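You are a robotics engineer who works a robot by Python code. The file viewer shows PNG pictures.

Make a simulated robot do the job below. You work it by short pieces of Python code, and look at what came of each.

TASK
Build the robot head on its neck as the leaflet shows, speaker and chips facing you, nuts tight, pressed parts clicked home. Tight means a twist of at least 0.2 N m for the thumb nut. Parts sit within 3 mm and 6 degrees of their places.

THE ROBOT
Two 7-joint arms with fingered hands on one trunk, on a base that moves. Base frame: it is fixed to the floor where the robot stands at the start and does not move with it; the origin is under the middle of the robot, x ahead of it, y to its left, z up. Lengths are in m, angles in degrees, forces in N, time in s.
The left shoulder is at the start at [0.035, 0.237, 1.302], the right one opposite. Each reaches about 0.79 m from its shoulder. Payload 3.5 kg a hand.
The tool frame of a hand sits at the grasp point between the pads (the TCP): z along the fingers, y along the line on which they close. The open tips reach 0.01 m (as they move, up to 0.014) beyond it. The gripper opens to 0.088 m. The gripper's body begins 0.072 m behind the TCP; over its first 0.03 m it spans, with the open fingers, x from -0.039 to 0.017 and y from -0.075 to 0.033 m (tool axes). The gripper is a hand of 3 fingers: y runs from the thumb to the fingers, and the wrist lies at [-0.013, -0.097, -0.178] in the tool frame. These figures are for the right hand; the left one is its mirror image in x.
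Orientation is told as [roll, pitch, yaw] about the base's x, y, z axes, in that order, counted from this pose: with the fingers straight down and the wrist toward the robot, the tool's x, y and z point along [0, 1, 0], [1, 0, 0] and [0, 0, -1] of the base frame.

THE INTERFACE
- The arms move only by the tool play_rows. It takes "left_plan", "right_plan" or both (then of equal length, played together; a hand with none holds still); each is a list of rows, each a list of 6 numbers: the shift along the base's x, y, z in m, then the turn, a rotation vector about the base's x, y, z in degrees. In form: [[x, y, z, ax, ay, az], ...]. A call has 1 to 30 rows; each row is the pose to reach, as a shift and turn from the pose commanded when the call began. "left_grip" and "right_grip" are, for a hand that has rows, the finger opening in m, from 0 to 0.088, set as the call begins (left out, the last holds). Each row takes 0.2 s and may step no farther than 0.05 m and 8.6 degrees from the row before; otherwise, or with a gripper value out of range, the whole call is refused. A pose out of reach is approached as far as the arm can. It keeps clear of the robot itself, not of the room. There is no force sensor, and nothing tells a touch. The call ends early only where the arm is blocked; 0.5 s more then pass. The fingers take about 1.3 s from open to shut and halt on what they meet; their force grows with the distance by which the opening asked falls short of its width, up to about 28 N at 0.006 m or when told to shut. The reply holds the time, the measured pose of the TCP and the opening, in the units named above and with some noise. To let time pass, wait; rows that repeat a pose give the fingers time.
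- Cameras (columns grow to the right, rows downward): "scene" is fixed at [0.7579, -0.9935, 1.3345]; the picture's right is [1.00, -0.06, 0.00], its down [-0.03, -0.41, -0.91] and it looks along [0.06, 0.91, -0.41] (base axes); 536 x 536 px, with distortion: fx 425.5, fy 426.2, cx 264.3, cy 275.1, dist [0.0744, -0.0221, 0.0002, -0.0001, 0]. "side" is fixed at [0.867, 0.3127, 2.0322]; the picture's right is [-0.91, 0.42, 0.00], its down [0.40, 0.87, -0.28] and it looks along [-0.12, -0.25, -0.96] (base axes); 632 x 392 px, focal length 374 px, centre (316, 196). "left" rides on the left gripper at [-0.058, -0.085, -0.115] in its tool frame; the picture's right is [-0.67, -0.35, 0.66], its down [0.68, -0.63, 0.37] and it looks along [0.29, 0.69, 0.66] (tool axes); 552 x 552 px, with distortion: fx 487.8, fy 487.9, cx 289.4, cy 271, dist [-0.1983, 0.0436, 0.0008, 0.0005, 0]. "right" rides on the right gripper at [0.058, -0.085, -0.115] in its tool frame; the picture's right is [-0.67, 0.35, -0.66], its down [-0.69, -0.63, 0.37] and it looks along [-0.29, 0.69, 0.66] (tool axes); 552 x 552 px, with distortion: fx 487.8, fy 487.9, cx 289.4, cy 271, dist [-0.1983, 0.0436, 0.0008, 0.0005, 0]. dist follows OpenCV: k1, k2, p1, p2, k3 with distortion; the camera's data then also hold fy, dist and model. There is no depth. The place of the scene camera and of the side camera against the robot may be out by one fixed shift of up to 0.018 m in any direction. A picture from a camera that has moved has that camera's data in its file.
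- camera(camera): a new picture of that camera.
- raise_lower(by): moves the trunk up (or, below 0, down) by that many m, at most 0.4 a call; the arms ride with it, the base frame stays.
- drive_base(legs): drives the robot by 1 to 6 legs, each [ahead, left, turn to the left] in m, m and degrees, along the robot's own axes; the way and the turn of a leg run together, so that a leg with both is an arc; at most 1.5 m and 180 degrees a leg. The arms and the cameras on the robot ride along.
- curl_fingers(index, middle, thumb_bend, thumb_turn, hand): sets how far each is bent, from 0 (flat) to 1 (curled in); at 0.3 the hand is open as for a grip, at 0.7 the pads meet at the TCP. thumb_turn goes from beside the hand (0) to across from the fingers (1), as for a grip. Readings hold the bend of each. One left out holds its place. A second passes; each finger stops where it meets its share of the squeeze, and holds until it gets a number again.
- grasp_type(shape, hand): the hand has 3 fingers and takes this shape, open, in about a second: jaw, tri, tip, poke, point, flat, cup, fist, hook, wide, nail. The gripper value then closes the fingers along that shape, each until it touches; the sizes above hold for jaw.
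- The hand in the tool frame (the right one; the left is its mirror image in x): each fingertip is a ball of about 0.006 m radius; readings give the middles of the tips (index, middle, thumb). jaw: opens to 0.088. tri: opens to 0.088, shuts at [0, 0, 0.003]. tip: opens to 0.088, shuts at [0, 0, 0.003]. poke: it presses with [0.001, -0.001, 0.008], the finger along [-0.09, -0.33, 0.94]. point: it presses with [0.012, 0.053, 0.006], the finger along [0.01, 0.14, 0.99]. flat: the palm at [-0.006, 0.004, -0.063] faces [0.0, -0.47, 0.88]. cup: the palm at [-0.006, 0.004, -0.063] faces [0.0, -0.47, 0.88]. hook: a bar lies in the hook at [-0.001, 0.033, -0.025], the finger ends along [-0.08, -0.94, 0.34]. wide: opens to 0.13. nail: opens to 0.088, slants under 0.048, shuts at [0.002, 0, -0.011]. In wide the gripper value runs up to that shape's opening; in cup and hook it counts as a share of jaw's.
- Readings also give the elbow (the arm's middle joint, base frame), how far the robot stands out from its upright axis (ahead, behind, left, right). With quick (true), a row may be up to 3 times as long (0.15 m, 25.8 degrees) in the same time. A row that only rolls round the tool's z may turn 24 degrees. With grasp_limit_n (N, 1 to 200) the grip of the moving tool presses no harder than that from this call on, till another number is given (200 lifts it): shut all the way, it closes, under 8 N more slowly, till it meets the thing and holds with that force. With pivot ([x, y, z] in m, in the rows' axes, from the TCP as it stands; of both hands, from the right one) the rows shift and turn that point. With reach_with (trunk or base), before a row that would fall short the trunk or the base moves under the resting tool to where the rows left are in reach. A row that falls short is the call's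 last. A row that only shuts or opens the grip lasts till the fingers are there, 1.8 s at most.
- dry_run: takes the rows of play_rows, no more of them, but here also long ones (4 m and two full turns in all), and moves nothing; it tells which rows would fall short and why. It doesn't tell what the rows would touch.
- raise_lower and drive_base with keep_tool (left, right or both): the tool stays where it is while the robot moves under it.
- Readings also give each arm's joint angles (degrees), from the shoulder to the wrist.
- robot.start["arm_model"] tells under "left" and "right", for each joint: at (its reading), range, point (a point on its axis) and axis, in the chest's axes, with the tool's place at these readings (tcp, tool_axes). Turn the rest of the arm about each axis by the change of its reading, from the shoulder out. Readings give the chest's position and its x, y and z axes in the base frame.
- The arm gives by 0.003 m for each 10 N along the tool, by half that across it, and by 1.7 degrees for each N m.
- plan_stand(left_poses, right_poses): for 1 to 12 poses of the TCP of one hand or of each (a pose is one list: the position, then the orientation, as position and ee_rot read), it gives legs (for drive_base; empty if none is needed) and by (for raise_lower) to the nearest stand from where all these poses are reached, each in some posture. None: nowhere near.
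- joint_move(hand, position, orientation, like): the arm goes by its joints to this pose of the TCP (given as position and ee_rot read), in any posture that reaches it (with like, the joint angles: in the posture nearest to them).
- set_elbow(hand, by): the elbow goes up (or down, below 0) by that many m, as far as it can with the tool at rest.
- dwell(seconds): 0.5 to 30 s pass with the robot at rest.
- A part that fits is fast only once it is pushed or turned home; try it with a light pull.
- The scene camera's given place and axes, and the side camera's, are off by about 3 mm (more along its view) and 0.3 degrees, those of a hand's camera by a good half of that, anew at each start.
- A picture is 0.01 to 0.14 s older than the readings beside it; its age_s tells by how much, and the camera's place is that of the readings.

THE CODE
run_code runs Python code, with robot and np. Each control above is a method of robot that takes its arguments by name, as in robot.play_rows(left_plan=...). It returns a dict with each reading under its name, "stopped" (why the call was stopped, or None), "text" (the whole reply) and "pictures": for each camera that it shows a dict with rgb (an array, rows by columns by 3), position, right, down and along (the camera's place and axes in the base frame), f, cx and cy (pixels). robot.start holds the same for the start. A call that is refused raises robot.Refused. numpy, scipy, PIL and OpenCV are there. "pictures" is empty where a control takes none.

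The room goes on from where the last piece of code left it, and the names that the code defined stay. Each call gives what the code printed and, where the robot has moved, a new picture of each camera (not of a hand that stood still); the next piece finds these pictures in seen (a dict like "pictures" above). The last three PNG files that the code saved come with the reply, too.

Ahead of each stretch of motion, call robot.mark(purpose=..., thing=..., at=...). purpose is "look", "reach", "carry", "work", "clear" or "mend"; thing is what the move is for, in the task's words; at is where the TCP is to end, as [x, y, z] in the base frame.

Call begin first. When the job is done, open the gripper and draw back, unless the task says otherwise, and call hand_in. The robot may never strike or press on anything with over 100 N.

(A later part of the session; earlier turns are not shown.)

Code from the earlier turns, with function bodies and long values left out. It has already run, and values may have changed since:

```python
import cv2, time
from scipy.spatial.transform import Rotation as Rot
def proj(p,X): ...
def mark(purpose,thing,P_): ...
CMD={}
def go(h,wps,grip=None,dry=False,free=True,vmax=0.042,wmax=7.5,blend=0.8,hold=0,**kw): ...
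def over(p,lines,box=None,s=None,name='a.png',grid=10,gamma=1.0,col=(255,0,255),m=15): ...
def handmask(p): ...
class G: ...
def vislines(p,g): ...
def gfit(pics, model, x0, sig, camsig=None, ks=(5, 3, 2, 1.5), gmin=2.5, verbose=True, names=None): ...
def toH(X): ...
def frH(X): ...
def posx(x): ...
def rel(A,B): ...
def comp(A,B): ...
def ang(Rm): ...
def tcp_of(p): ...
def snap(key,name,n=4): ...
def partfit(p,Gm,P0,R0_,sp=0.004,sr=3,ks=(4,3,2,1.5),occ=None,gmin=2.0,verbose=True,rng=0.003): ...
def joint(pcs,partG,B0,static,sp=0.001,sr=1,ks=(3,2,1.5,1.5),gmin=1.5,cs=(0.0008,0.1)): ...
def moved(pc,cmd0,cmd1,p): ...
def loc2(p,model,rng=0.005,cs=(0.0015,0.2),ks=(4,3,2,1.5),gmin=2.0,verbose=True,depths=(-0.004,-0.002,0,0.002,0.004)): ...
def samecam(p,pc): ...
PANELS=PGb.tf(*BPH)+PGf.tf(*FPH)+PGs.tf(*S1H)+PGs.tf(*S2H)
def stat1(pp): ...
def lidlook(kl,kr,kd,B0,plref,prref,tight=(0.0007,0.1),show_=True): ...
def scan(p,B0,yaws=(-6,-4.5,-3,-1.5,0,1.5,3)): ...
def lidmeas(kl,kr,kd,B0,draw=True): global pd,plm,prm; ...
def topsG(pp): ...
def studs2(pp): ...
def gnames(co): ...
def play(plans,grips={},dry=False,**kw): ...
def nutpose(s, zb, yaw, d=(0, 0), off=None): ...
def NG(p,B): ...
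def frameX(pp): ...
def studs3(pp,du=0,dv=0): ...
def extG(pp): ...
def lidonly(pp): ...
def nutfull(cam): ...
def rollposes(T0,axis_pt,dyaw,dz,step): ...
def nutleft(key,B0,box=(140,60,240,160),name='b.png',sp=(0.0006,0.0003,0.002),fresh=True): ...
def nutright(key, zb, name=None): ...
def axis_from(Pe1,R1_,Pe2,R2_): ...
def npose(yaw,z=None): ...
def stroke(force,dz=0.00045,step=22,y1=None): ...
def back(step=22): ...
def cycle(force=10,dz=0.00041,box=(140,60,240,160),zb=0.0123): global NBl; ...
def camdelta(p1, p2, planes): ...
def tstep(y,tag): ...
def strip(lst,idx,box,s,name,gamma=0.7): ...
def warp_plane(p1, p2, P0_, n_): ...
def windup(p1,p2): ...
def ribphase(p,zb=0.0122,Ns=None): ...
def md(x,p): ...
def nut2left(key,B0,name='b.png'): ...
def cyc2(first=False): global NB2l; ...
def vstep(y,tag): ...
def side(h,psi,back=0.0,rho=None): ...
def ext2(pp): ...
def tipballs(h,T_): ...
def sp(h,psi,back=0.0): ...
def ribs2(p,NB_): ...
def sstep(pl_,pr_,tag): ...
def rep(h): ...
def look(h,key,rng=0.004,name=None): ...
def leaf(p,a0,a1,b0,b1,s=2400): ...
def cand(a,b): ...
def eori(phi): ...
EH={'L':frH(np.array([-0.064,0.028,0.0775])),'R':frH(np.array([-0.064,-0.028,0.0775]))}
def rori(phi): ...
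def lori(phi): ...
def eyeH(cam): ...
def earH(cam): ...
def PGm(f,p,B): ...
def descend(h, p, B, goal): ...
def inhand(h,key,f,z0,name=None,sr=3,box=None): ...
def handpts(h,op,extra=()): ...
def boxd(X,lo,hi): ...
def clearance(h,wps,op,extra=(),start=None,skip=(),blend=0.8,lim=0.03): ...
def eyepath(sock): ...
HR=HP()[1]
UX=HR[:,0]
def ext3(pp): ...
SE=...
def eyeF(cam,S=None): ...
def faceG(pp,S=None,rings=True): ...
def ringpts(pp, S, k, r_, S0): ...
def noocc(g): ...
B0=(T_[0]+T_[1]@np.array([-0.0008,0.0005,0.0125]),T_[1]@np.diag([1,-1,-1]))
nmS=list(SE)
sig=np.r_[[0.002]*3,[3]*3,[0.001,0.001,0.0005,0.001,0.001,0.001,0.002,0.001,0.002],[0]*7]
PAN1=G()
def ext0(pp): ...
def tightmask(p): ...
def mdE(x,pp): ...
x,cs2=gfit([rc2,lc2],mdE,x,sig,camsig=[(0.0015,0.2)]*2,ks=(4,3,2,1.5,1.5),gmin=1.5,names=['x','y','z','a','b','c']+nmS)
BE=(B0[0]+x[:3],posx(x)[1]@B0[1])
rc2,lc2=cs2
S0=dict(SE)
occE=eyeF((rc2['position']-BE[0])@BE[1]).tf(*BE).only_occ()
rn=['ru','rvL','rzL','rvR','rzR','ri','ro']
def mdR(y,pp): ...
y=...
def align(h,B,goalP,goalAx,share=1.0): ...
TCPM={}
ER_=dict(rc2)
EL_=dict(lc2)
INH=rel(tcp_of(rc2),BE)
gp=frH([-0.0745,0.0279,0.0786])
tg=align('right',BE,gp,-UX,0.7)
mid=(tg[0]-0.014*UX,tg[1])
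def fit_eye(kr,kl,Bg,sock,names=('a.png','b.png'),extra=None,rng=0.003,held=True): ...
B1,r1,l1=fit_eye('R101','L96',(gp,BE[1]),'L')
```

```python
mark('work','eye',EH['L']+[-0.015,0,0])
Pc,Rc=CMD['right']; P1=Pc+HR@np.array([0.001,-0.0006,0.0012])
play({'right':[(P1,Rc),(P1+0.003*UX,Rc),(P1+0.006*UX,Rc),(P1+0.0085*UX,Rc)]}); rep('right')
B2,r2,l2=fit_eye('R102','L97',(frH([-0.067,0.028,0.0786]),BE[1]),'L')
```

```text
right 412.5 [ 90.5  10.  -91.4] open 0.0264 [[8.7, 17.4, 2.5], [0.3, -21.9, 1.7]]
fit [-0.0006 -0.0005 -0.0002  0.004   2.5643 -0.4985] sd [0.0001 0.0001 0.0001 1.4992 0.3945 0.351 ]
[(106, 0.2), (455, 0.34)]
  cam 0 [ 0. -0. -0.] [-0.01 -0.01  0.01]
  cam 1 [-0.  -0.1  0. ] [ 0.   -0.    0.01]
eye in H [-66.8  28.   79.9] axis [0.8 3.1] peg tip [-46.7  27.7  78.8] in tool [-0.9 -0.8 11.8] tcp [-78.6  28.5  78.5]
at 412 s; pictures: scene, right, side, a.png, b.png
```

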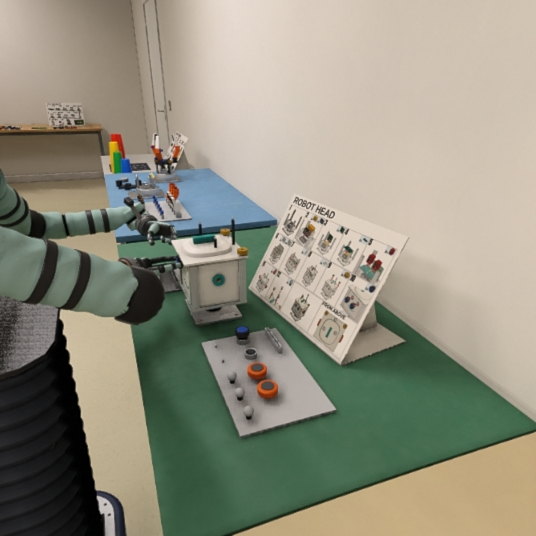

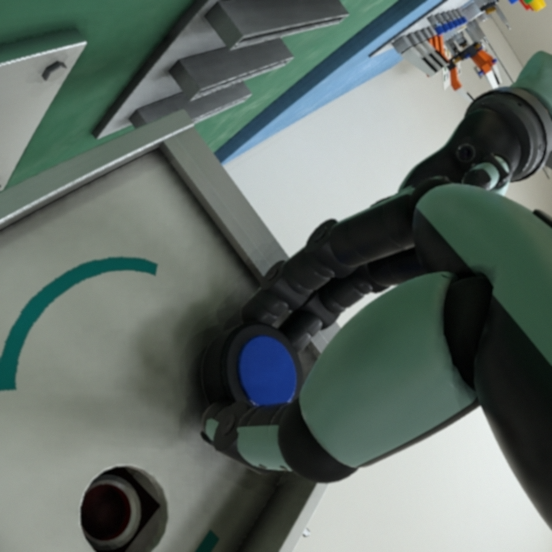

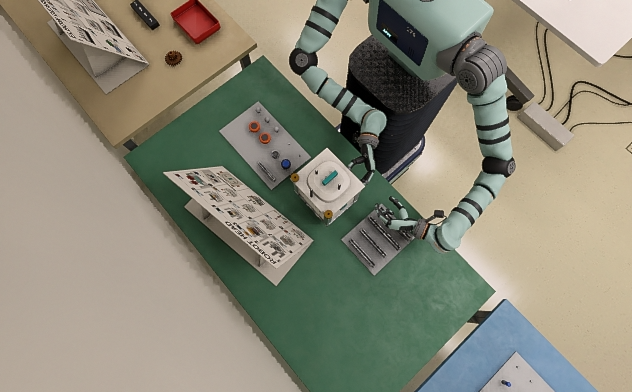

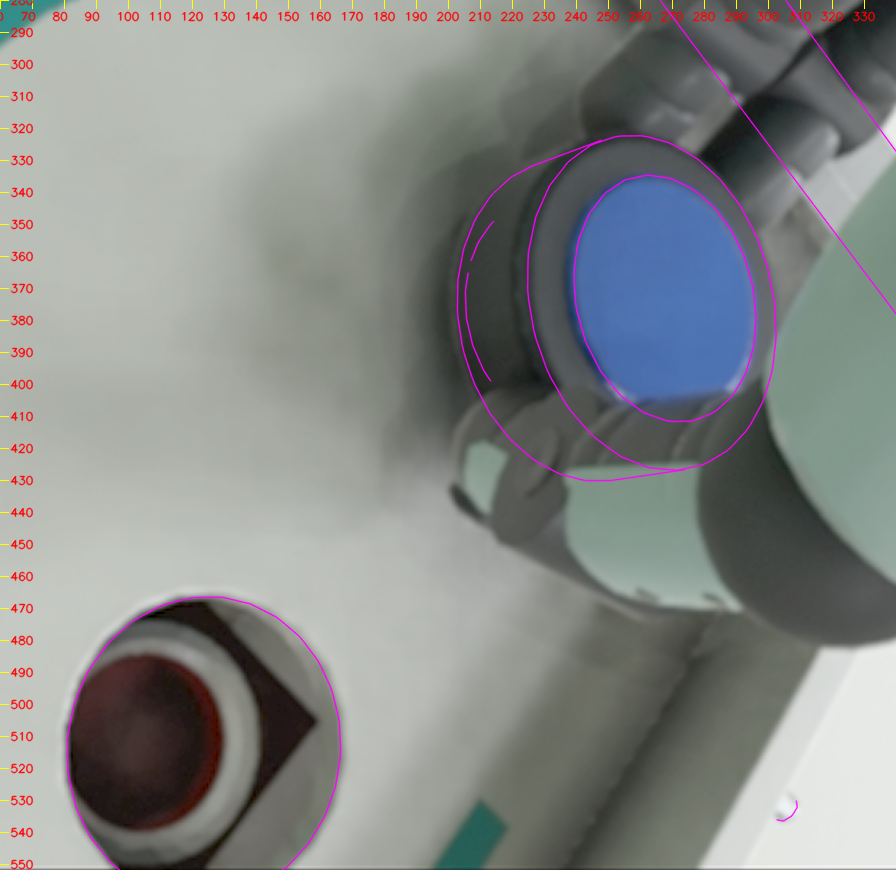

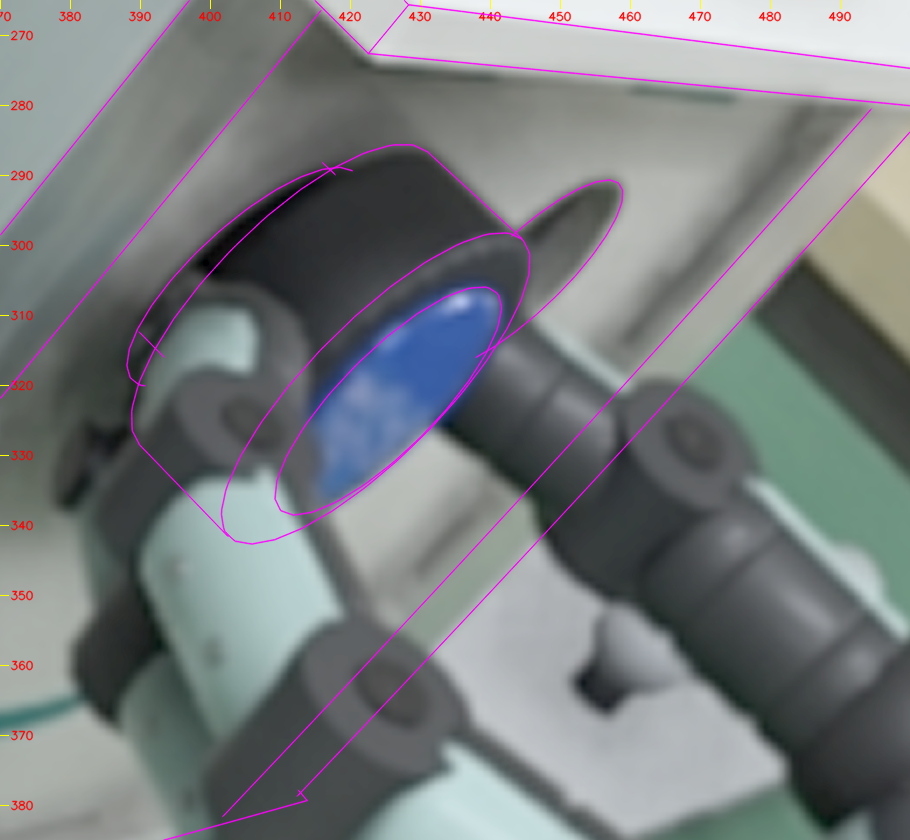

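```python
Pc,Rc=CMD['right']; P1=Pc+np.array([0,0,-0.0005])
play({'right':[(P1+0.0015*UX,Rc),(P1+0.0035*UX,Rc),(P1+0.005*UX,Rc)]},{'right':0.0},grasp_limit_n=14); rep('right')
B3,r3_,l3_=fit_eye('R103','L98',B2,'L')
```

```text
right 413.3 [ 90.5  10.  -91.5] open 0.0255 [[6.8, 16.0, 2.7], [0.0, -21.3, 2.0]]
fit [-0.0013 -0.0004  0.0006 -0.0074  2.4506 -1.5175] sd [0.0001 0.0001 0.0001 1.4993 0.4924 0.3714]
[(95, 0.21), (451, 0.33)]
  cam 0 [ 0.   0.  -0.1] [-0.01 -0.03  0.  ]
  cam 1 [-0.  -0.1 -0.1] [-0.   -0.01  0.02]
eye in H [-66.5  28.2  80.1] axis [1.8 2.9] peg tip [-46.3  27.6  79.1] in tool [-1.8 -0.8 11.1] tcp [-77.5  28.6  78. ]
at 413 s; pictures: scene, side, a.png, b.png
```

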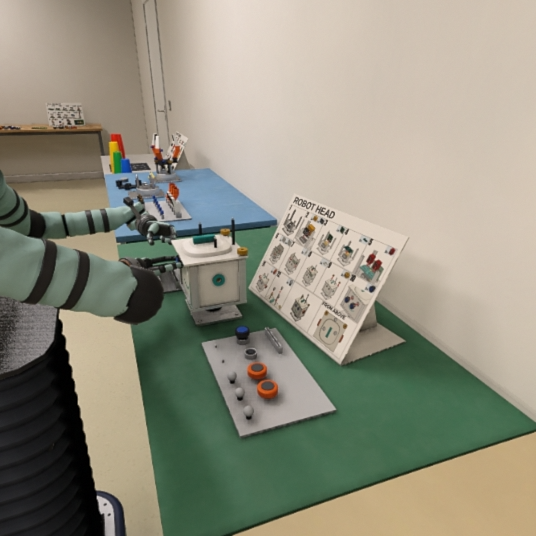

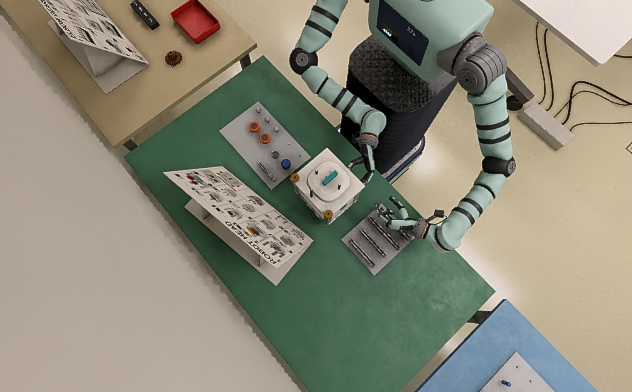

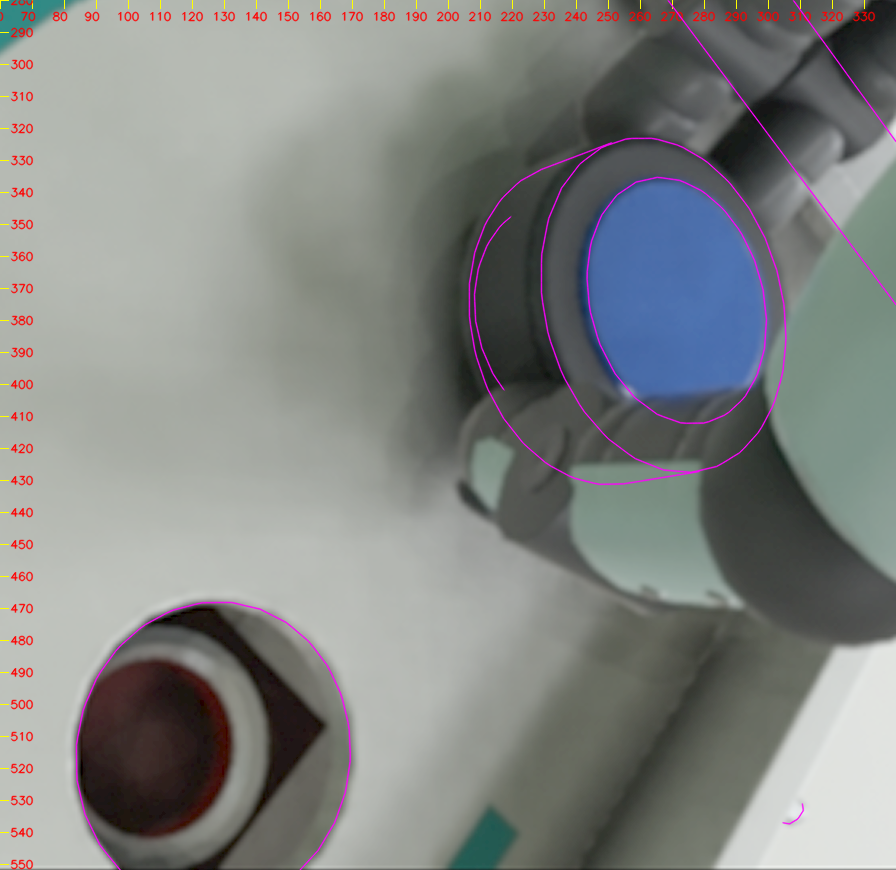

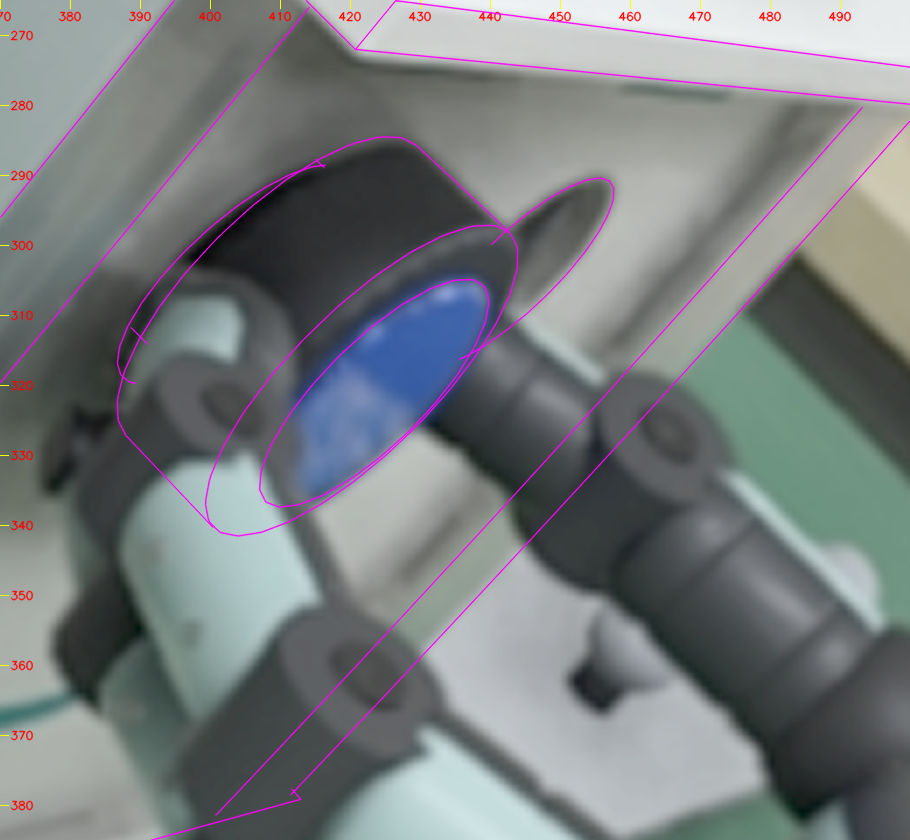

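```python
Pc,Rc=CMD['right']; P1=Pc+np.array([0,0,0.0005])
play({'right':[(P1-0.003*UX,Rc),(P1-0.006*UX,Rc),(P1-0.0085*UX,Rc)]},{'right':0.0},grasp_limit_n=9); rep('right')
B4,r4_,l4_=fit_eye('R104','L99',B3,'L')
print('free tcp would be',(toH(tcp_of(r1)[0])*1000+ (CMD['right'][0]-r1['cmd'][0])@HR*1000).round(1))
```

```text
right 414.4 [ 90.5  10.  -91.4] open 0.0256 [[7.1, 17.4, 3.6], [-0.2, -21.8, 2.2]]
fit [-0.0005 -0.0004  0.0001  0.0039  2.4162  0.2683] sd [0.0001 0.0001 0.0001 1.4993 0.3873 0.3604]
[(103, 0.21), (456, 0.36)]
  cam 0 [ 0. -0. -0.] [-0.01 -0.01  0.  ]
  cam 1 [-0.1 -0.2 -0.1] [-0.   -0.02  0.02]
eye in H [-67.9  27.5  79. ] axis [0.1 3. ] peg tip [-47.7  27.5  77.9] in tool [-1.2 -0.8 11.9] tcp [-79.8  27.9  77.3]
free tcp would be [-80.5  28.3  78. ]
at 414 s; pictures: scene, side, a.png, b.png
```

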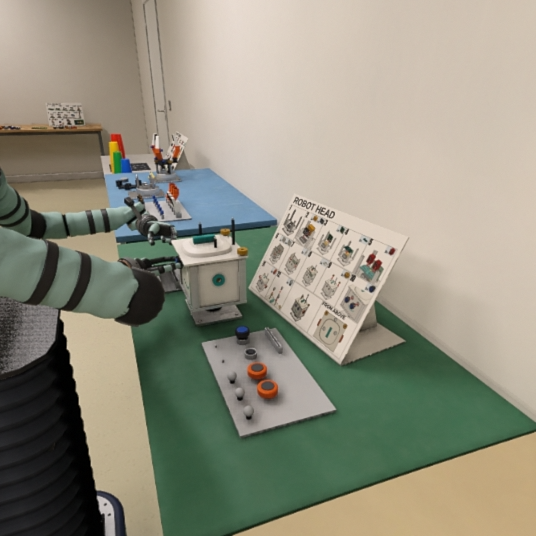

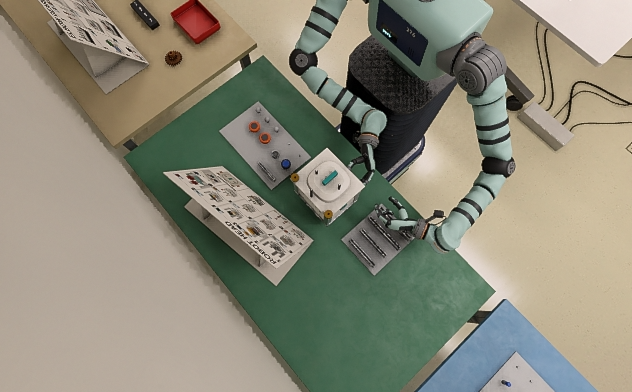

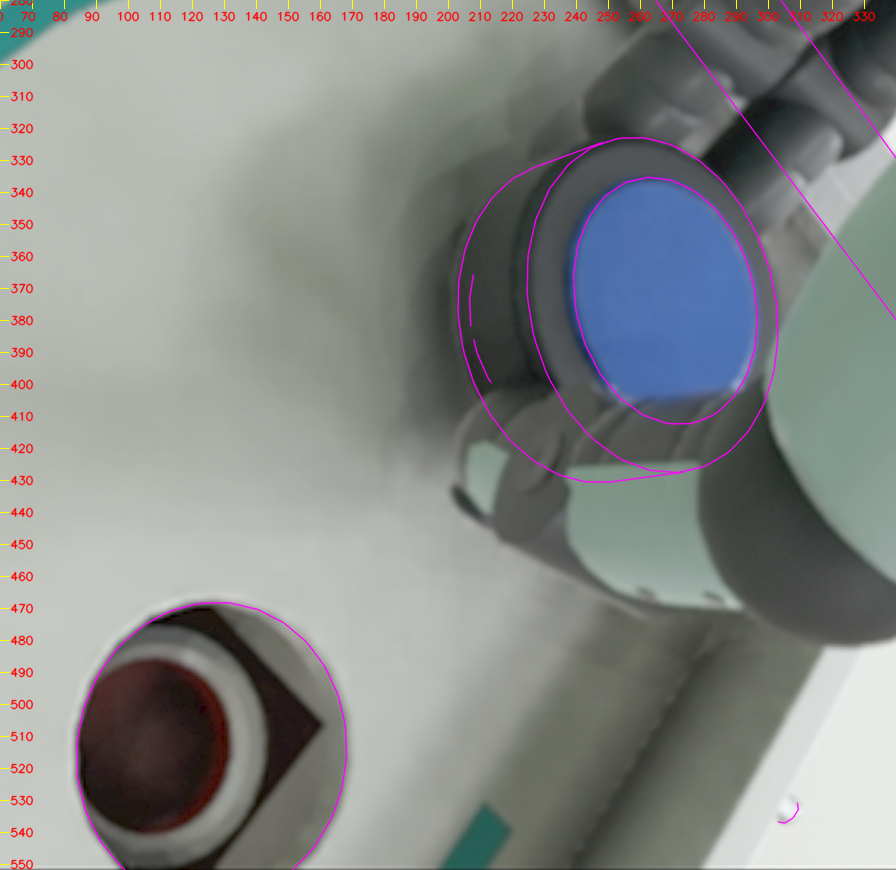

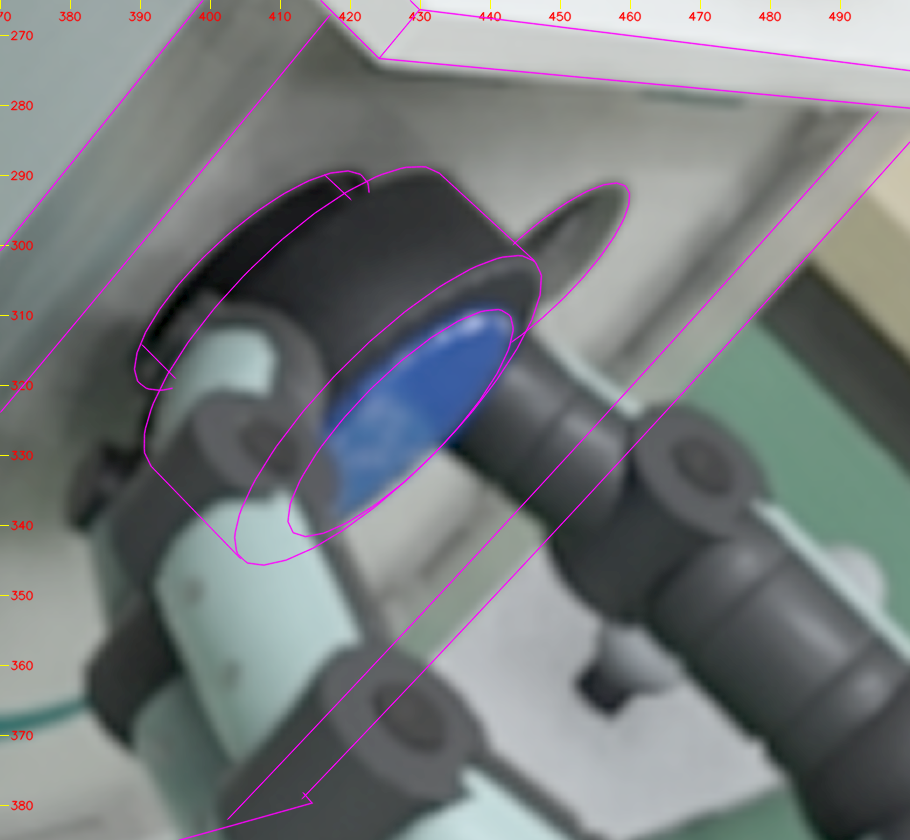

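```python
Pc,Rc=CMD['right']
play({'right':[(Pc-0.002*UX,Rc)]}); rep('right')
B5,r5_,l5_=fit_eye('R105','L100',B4,'L')
print('free tcp would be',(toH(tcp_of(r1)[0])*1000+ (CMD['right'][0]-r1['cmd'][0])@HR*1000).round(1))
```

```text
right 415.1 [ 90.4  10.1 -91.4] open 0.0258 [[7.1, 17.4, 3.6], [1.3, -22.3, 3.3]]
fit [-0.0004 -0.0006  0.      0.0261  1.9551  1.8971] sd [0.0001 0.0001 0.0001 1.4993 0.3801 0.3249]
[(107, 0.22), (459, 0.35)]
  cam 0 [ 0. -0. -0.] [-0.01 -0.02  0.01]
  cam 1 [-0.  -0.1 -0.1] [-0.01 -0.02  0.01]
eye in H [-68.7  27.2  78.8] axis [-1.5  2.5] peg tip [-48.5  27.7  78. ] in tool [-1.1 -0.9 12. ] tcp [-80.6  27.8  77.3]
free tcp would be [-82.5  28.3  78. ]
at 415 s; pictures: scene, side, a.png, b.png
```

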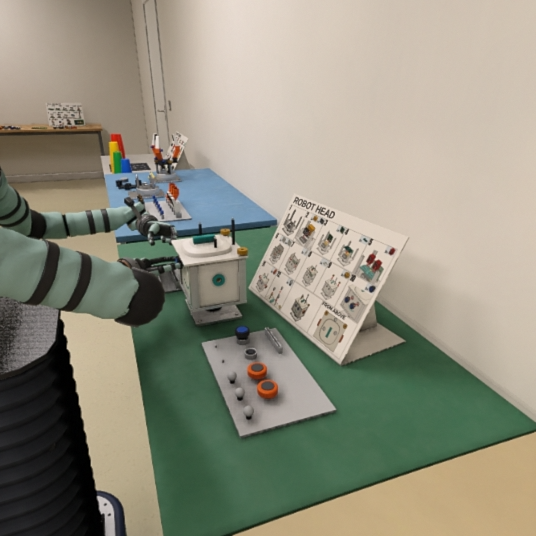

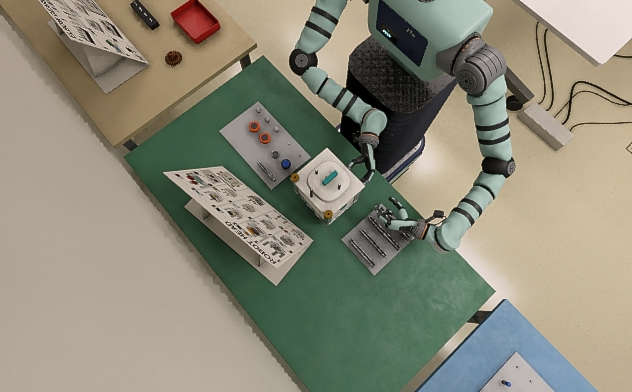

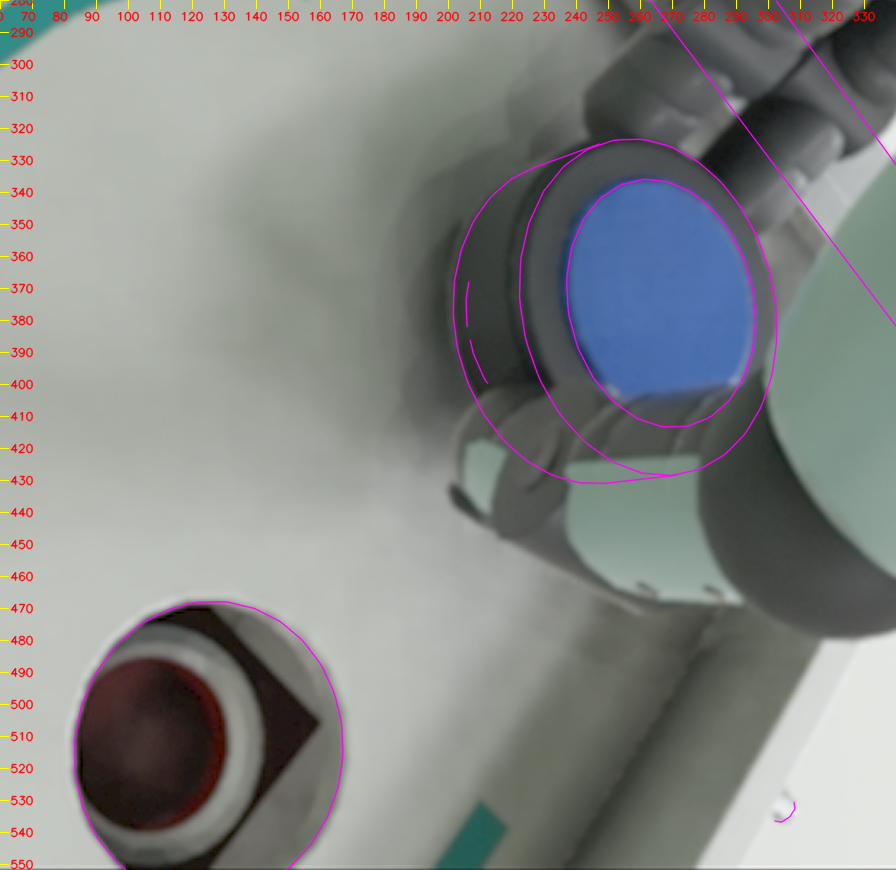

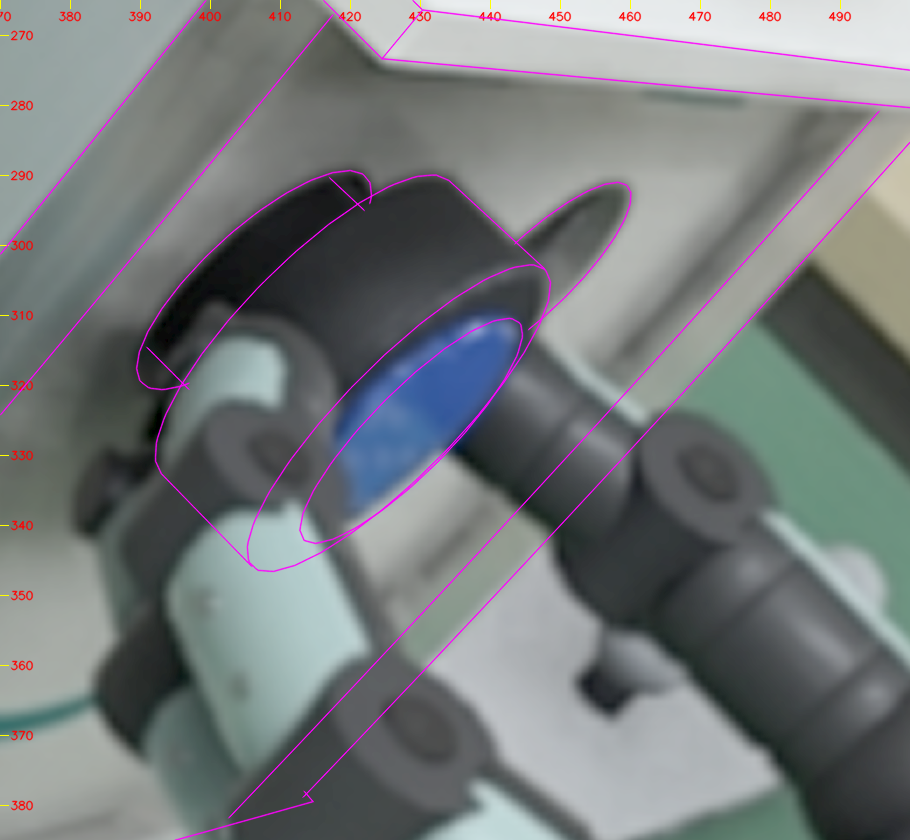

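```python
Pc,Rc=CMD['right']
play({'right':[(Pc-0.0015*UX,Rc)]}); rep('right')
B6,r6_,l6_=fit_eye('R106','L101',B5,'L')
print('free tcp would be',(toH(tcp_of(r1)[0])*1000+ (CMD['right'][0]-r1['cmd'][0])@HR*1000).round(1))
```

```text
right 415.9 [ 90.5  10.  -91.4] open 0.028 [[6.7, 17.3, 3.6], [-0.3, -21.8, 1.7]]
fit [-0.0003 -0.0001  0.0004 -0.0173  0.6655 -1.2862] sd [0.0001 0.0001 0.0001 1.4997 0.33   0.2855]
[(107, 0.25), (471, 0.34)]
  cam 0 [ 0. -0.  0.] [-0.01  0.01  0.01]
  cam 1 [-0.1 -0.2 -0.2] [-0.01 -0.03  0.03]
eye in H [-72.5  28.   79.7] axis [1.6 1.2] peg tip [-52.3  27.4  79.3] in tool [-1.5 -0.5 12.1] tcp [-84.5  28.1  77.8]
free tcp would be [-84.   28.3  78. ]
at 416 s; pictures: scene, right, side, a.png, b.png
```

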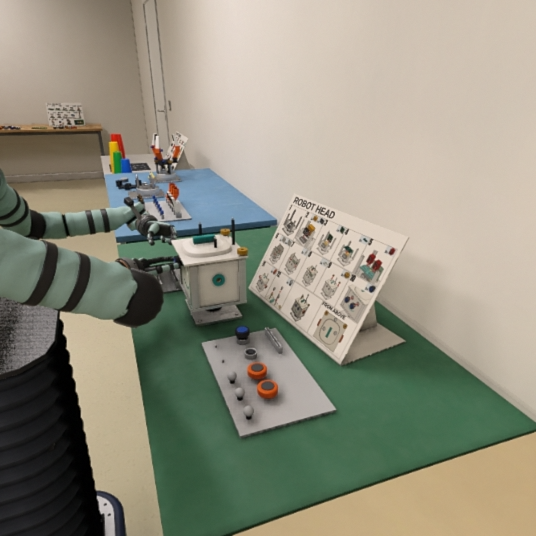

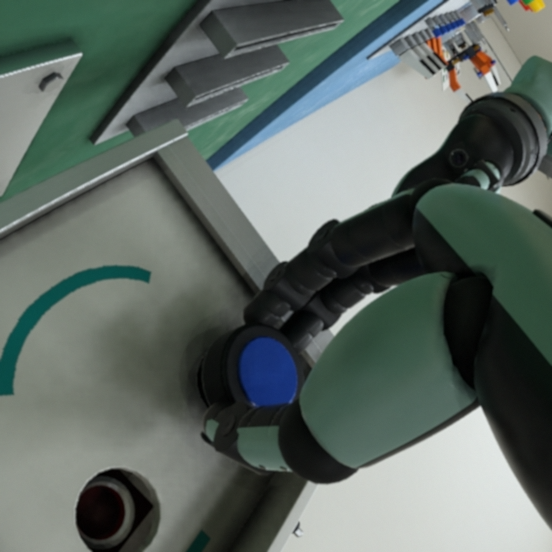

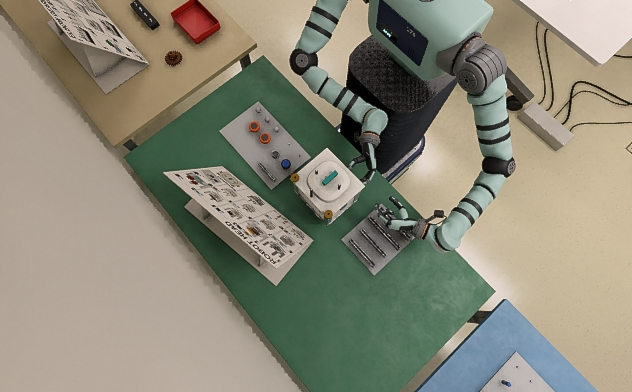

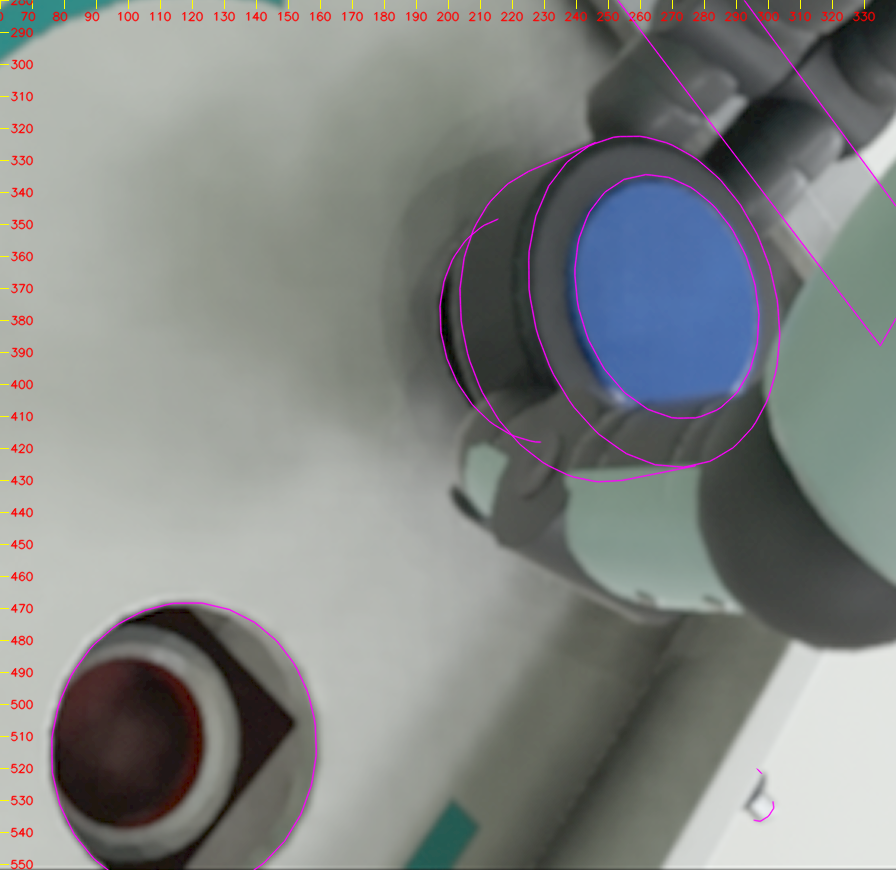

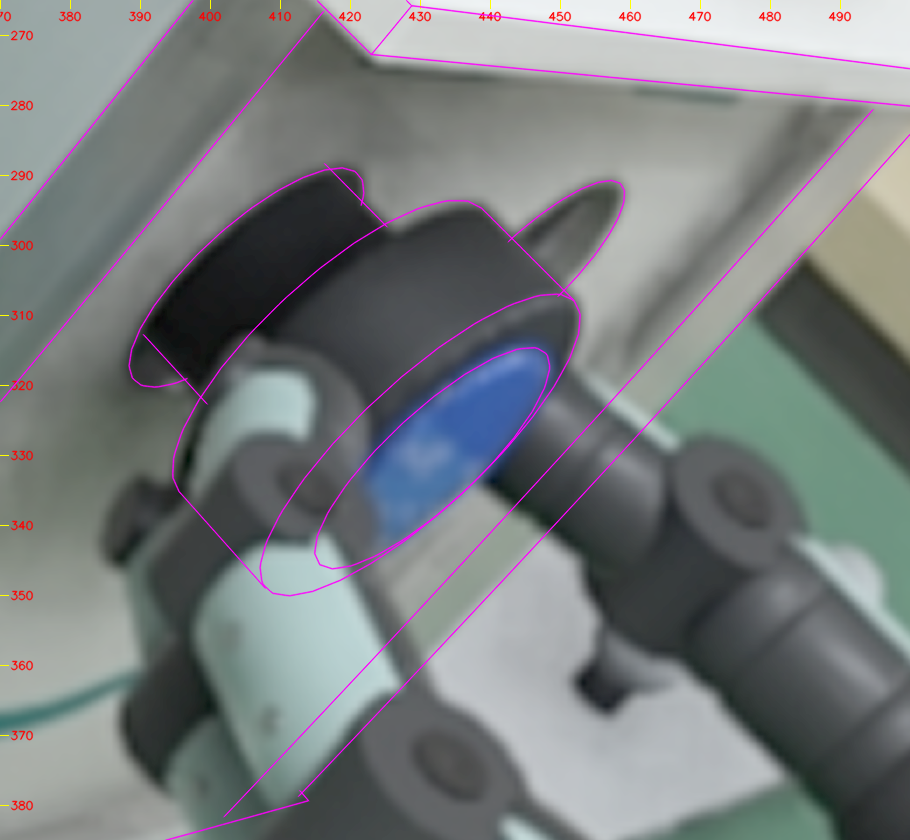

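```python
mark('mend','eye',EH['L']+[-0.015,0,0])
Pc,Rc=CMD['right']; P1=Pc+HR@np.array([0,0.0002,-0.0004]); PSEAT=P1+0.0058*UX
play({'right':[(P1+d*UX,Rc) for d in(-0.002,-0.002,0.001,0.004,0.007,0.010,0.0128)]},{'right':0.0},grasp_limit_n=15); rep('right')
B7,r7_,l7_=fit_eye('R107','L102',B3,'L')
print('free tcp would be',(toH(tcp_of(r6_)[0])*1000+ (CMD['right'][0]-r6_['cmd'][0])@HR*1000).round(1))
```

```text
right 417.8 [ 90.7   9.8 -91.4] open 0.0269 [[7.6, 16.2, 2.5], [-0.7, -20.0, 1.3]]
fit [-0.001  -0.0022  0.0007 -0.0311  1.5011 -1.943 ] sd [0.0001 0.0001 0.0001 1.4994 0.4996 0.3627]
[(89, 0.3), (454, 0.34)]
  cam 0 [ 0.  -0.1  0. ] [-0.01 -0.01  0.02]
  cam 1 [-0.  -0.2 -0.2] [-0.01 -0.03  0.02]
eye in H [-65.3  26.6  81.2] axis [2.1 2. ] peg tip [-45.1  25.9  80.5] in tool [-1.5 -2.6 11.4] tcp [-76.7  28.8  79. ]
free tcp would be [-71.7  28.3  77.4]
at 418 s; pictures: scene, right, side, a.png, b.png
```

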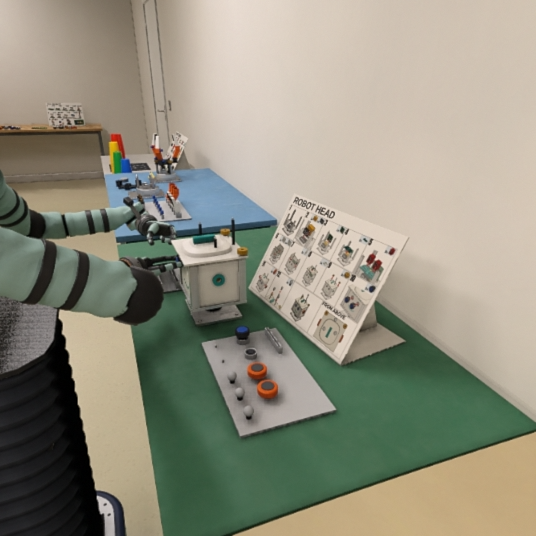

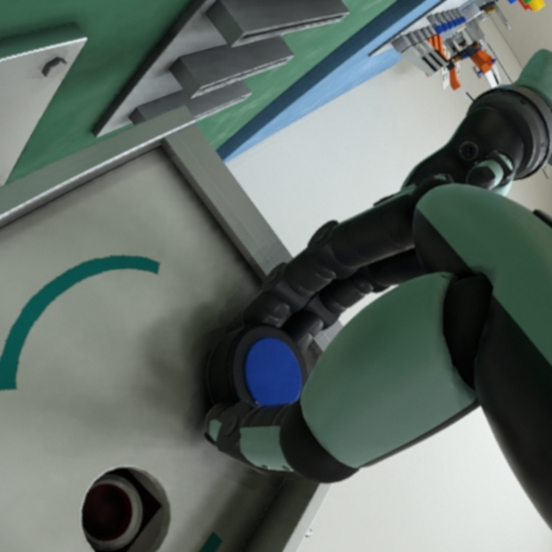

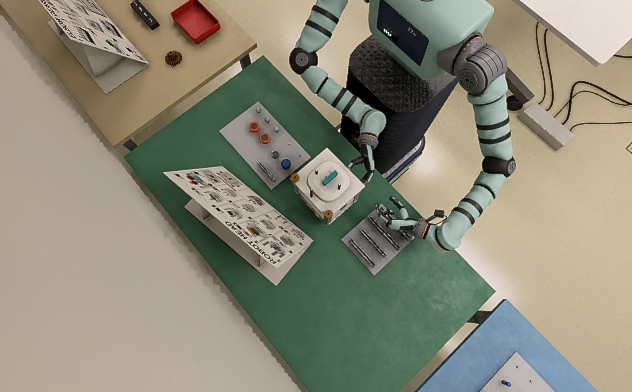

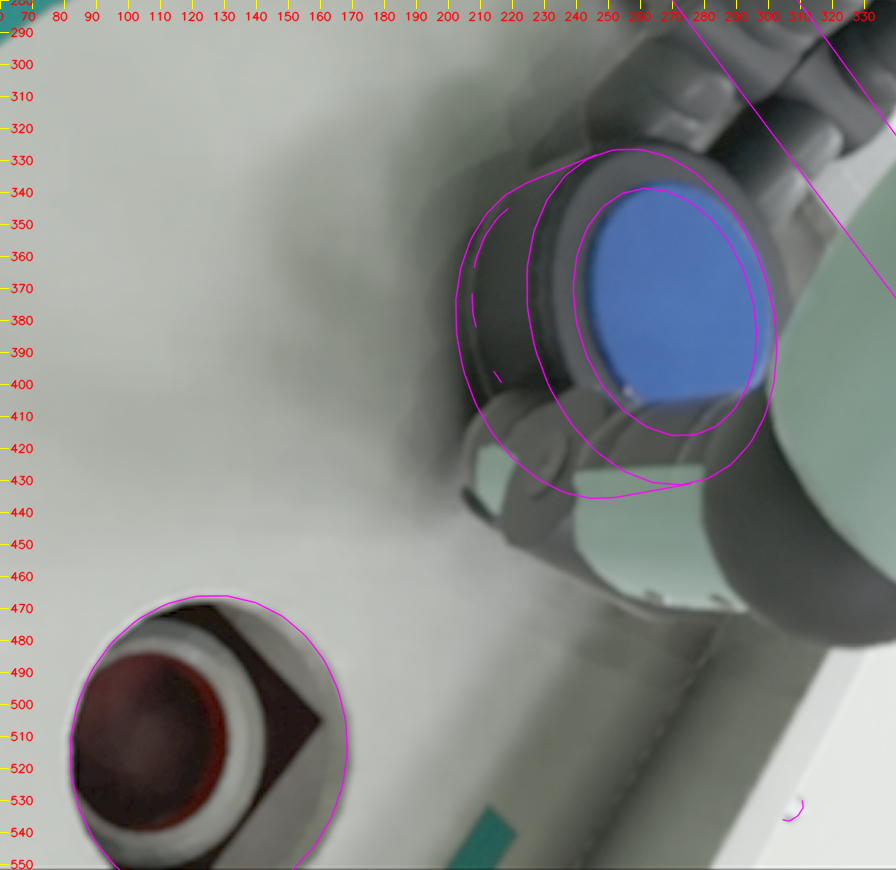

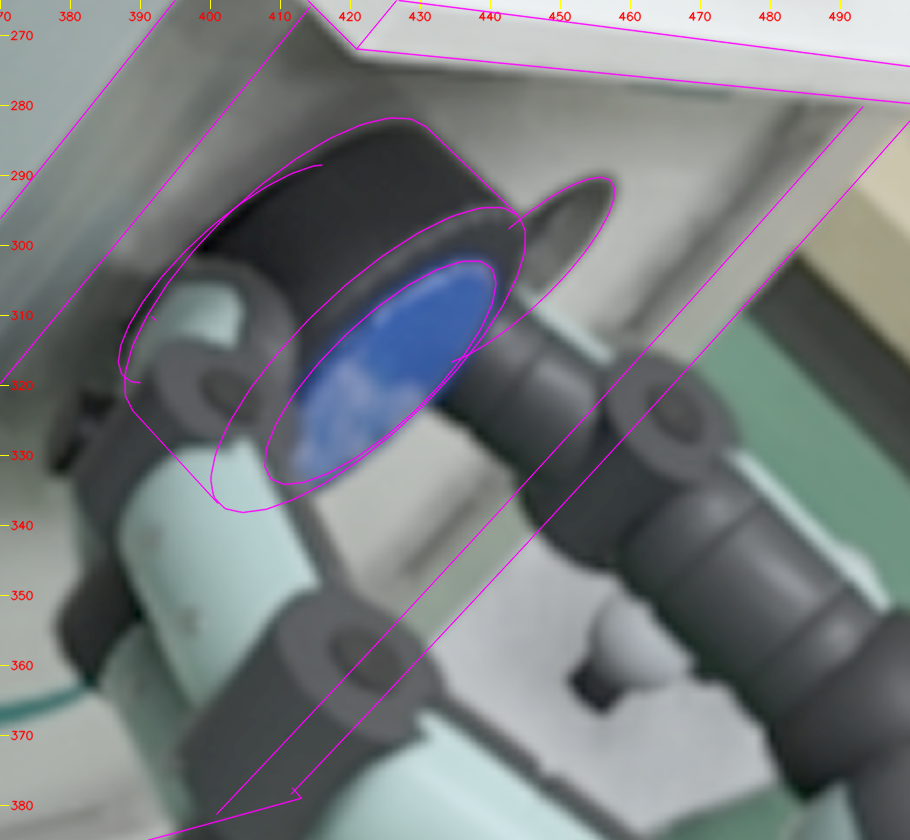

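```python
def refit(r_,l_,B,sock='L',extra=None,names=('a.png','b.png')):
    st_=lambda pp:ext0(pp)+faceG(pp)+(extra(pp) if extra else G())
    Bg=partfit(r_,eyeH,*B,sp=0.001,sr=1,rng=0.003,verbose=False)
    B,(r_,l_)=joint([r_,l_],lambda pp,B:PGm(eyeF,pp,B),Bg,st_,sp=0.0015,sr=1.5,ks=(4,3,2,1.5,1.5))
    print('eye in H',(toH(B[0])*1000).round(1),'axis',np.degrees(HR.T@B[1][:,2])[1:].round(1),'in tool',(rel(tcp_of(r_),B)[0]*1000).round(1),'tcp',(toH(tcp_of(r_)[0])*1000).round(1))
    if names:
        over(r_,vislines(r_,st_(r_)+PGm(eyeF,r_,B)),box=(60,280,340,552),s=3.2,name=names[0],gamma=0.5)
        over(l_,vislines(l_,st_(l_)+PGm(eyeF,l_,B)),box=(370,265,500,385),s=7,name=names[1],gamma=0.6)
    return B,r_,l_
B7,r7_,l7_=refit(r7_,l7_,B7,names=None)
mark('work','eye',EH['L']+[-0.015,0,0])
Pc,Rc=CMD['right']
play({'right':[(Pc-d*UX,Rc) for d in(0.003,0.006,0.0085,0.0095)]},{'right':0.0},grasp_limit_n=9); rep('right')
B8,r8_,l8_=fit_eye('R108','L103',B4,'L',names=None); B8,r8_,l8_=refit(r8_,l8_,B8)
print('free tcp would be',(toH(tcp_of(r6_)[0])*1000+ (CMD['right'][0]-r6_['cmd'][0])@HR*1000).round(1))
```

```text
fit [ 0.001   0.0009 -0.0001  0.038   1.0631  0.1592] sd [0.0001 0.0001 0.0001 1.4978 0.4608 0.368 ]
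[(97, 0.29), (455, 0.36)]
  cam 0 [ 0.1  0.  -0. ] [-0.01 -0.01  0.  ]
  cam 1 [-0. -0. -0.] [-0.01 -0.01  0.01]
eye in H [-66.1  28.4  81.6] axis [1.3 3.5] in tool [-2.2 -1.  10.6] tcp [-76.6  28.9  78.9]
right 419.0 [ 90.4  10.  -91.4] open 0.0258 [[8.1, 16.8, 3.7], [0.9, -22.1, 2.6]]
fit [-0.0003 -0.0006  0.0003  0.0028  2.4488 -0.0173] sd [0.0001 0.0001 0.0001 1.4993 0.4318 0.3727]
[(106, 0.24), (455, 0.37)]
  cam 0 [ 0. -0. -0.] [-0.01 -0.01  0.  ]
  cam 1 [-0.  -0.1 -0. ] [ 0.   -0.01  0.01]
eye in H [-67.8  27.6  79.6] axis [0.4 2.9] peg tip [-47.6  27.4  78.6] in tool [-1.4 -0.9 12.1] tcp [-79.8  28.1  77.8]
fit [-0.0001 -0.     -0.0002  0.0311  0.6882  0.4405] sd [0.0001 0.0001 0.0001 1.497  0.3947 0.3509]
[(110, 0.25), (457, 0.37)]
  cam 0 [ 0. -0. -0.] [-0.01 -0.02  0.  ]
  cam 1 [ 0. -0. -0.] [-0. -0.  0.]
eye in H [-68.   27.4  79.5] axis [-0.5  4. ] in tool [-1.2 -1.1 11.8] tcp [-79.8  28.1  77.8]
free tcp would be [-81.2  28.3  77.4]
at 419 s; pictures: scene, side, a.png, b.png
```

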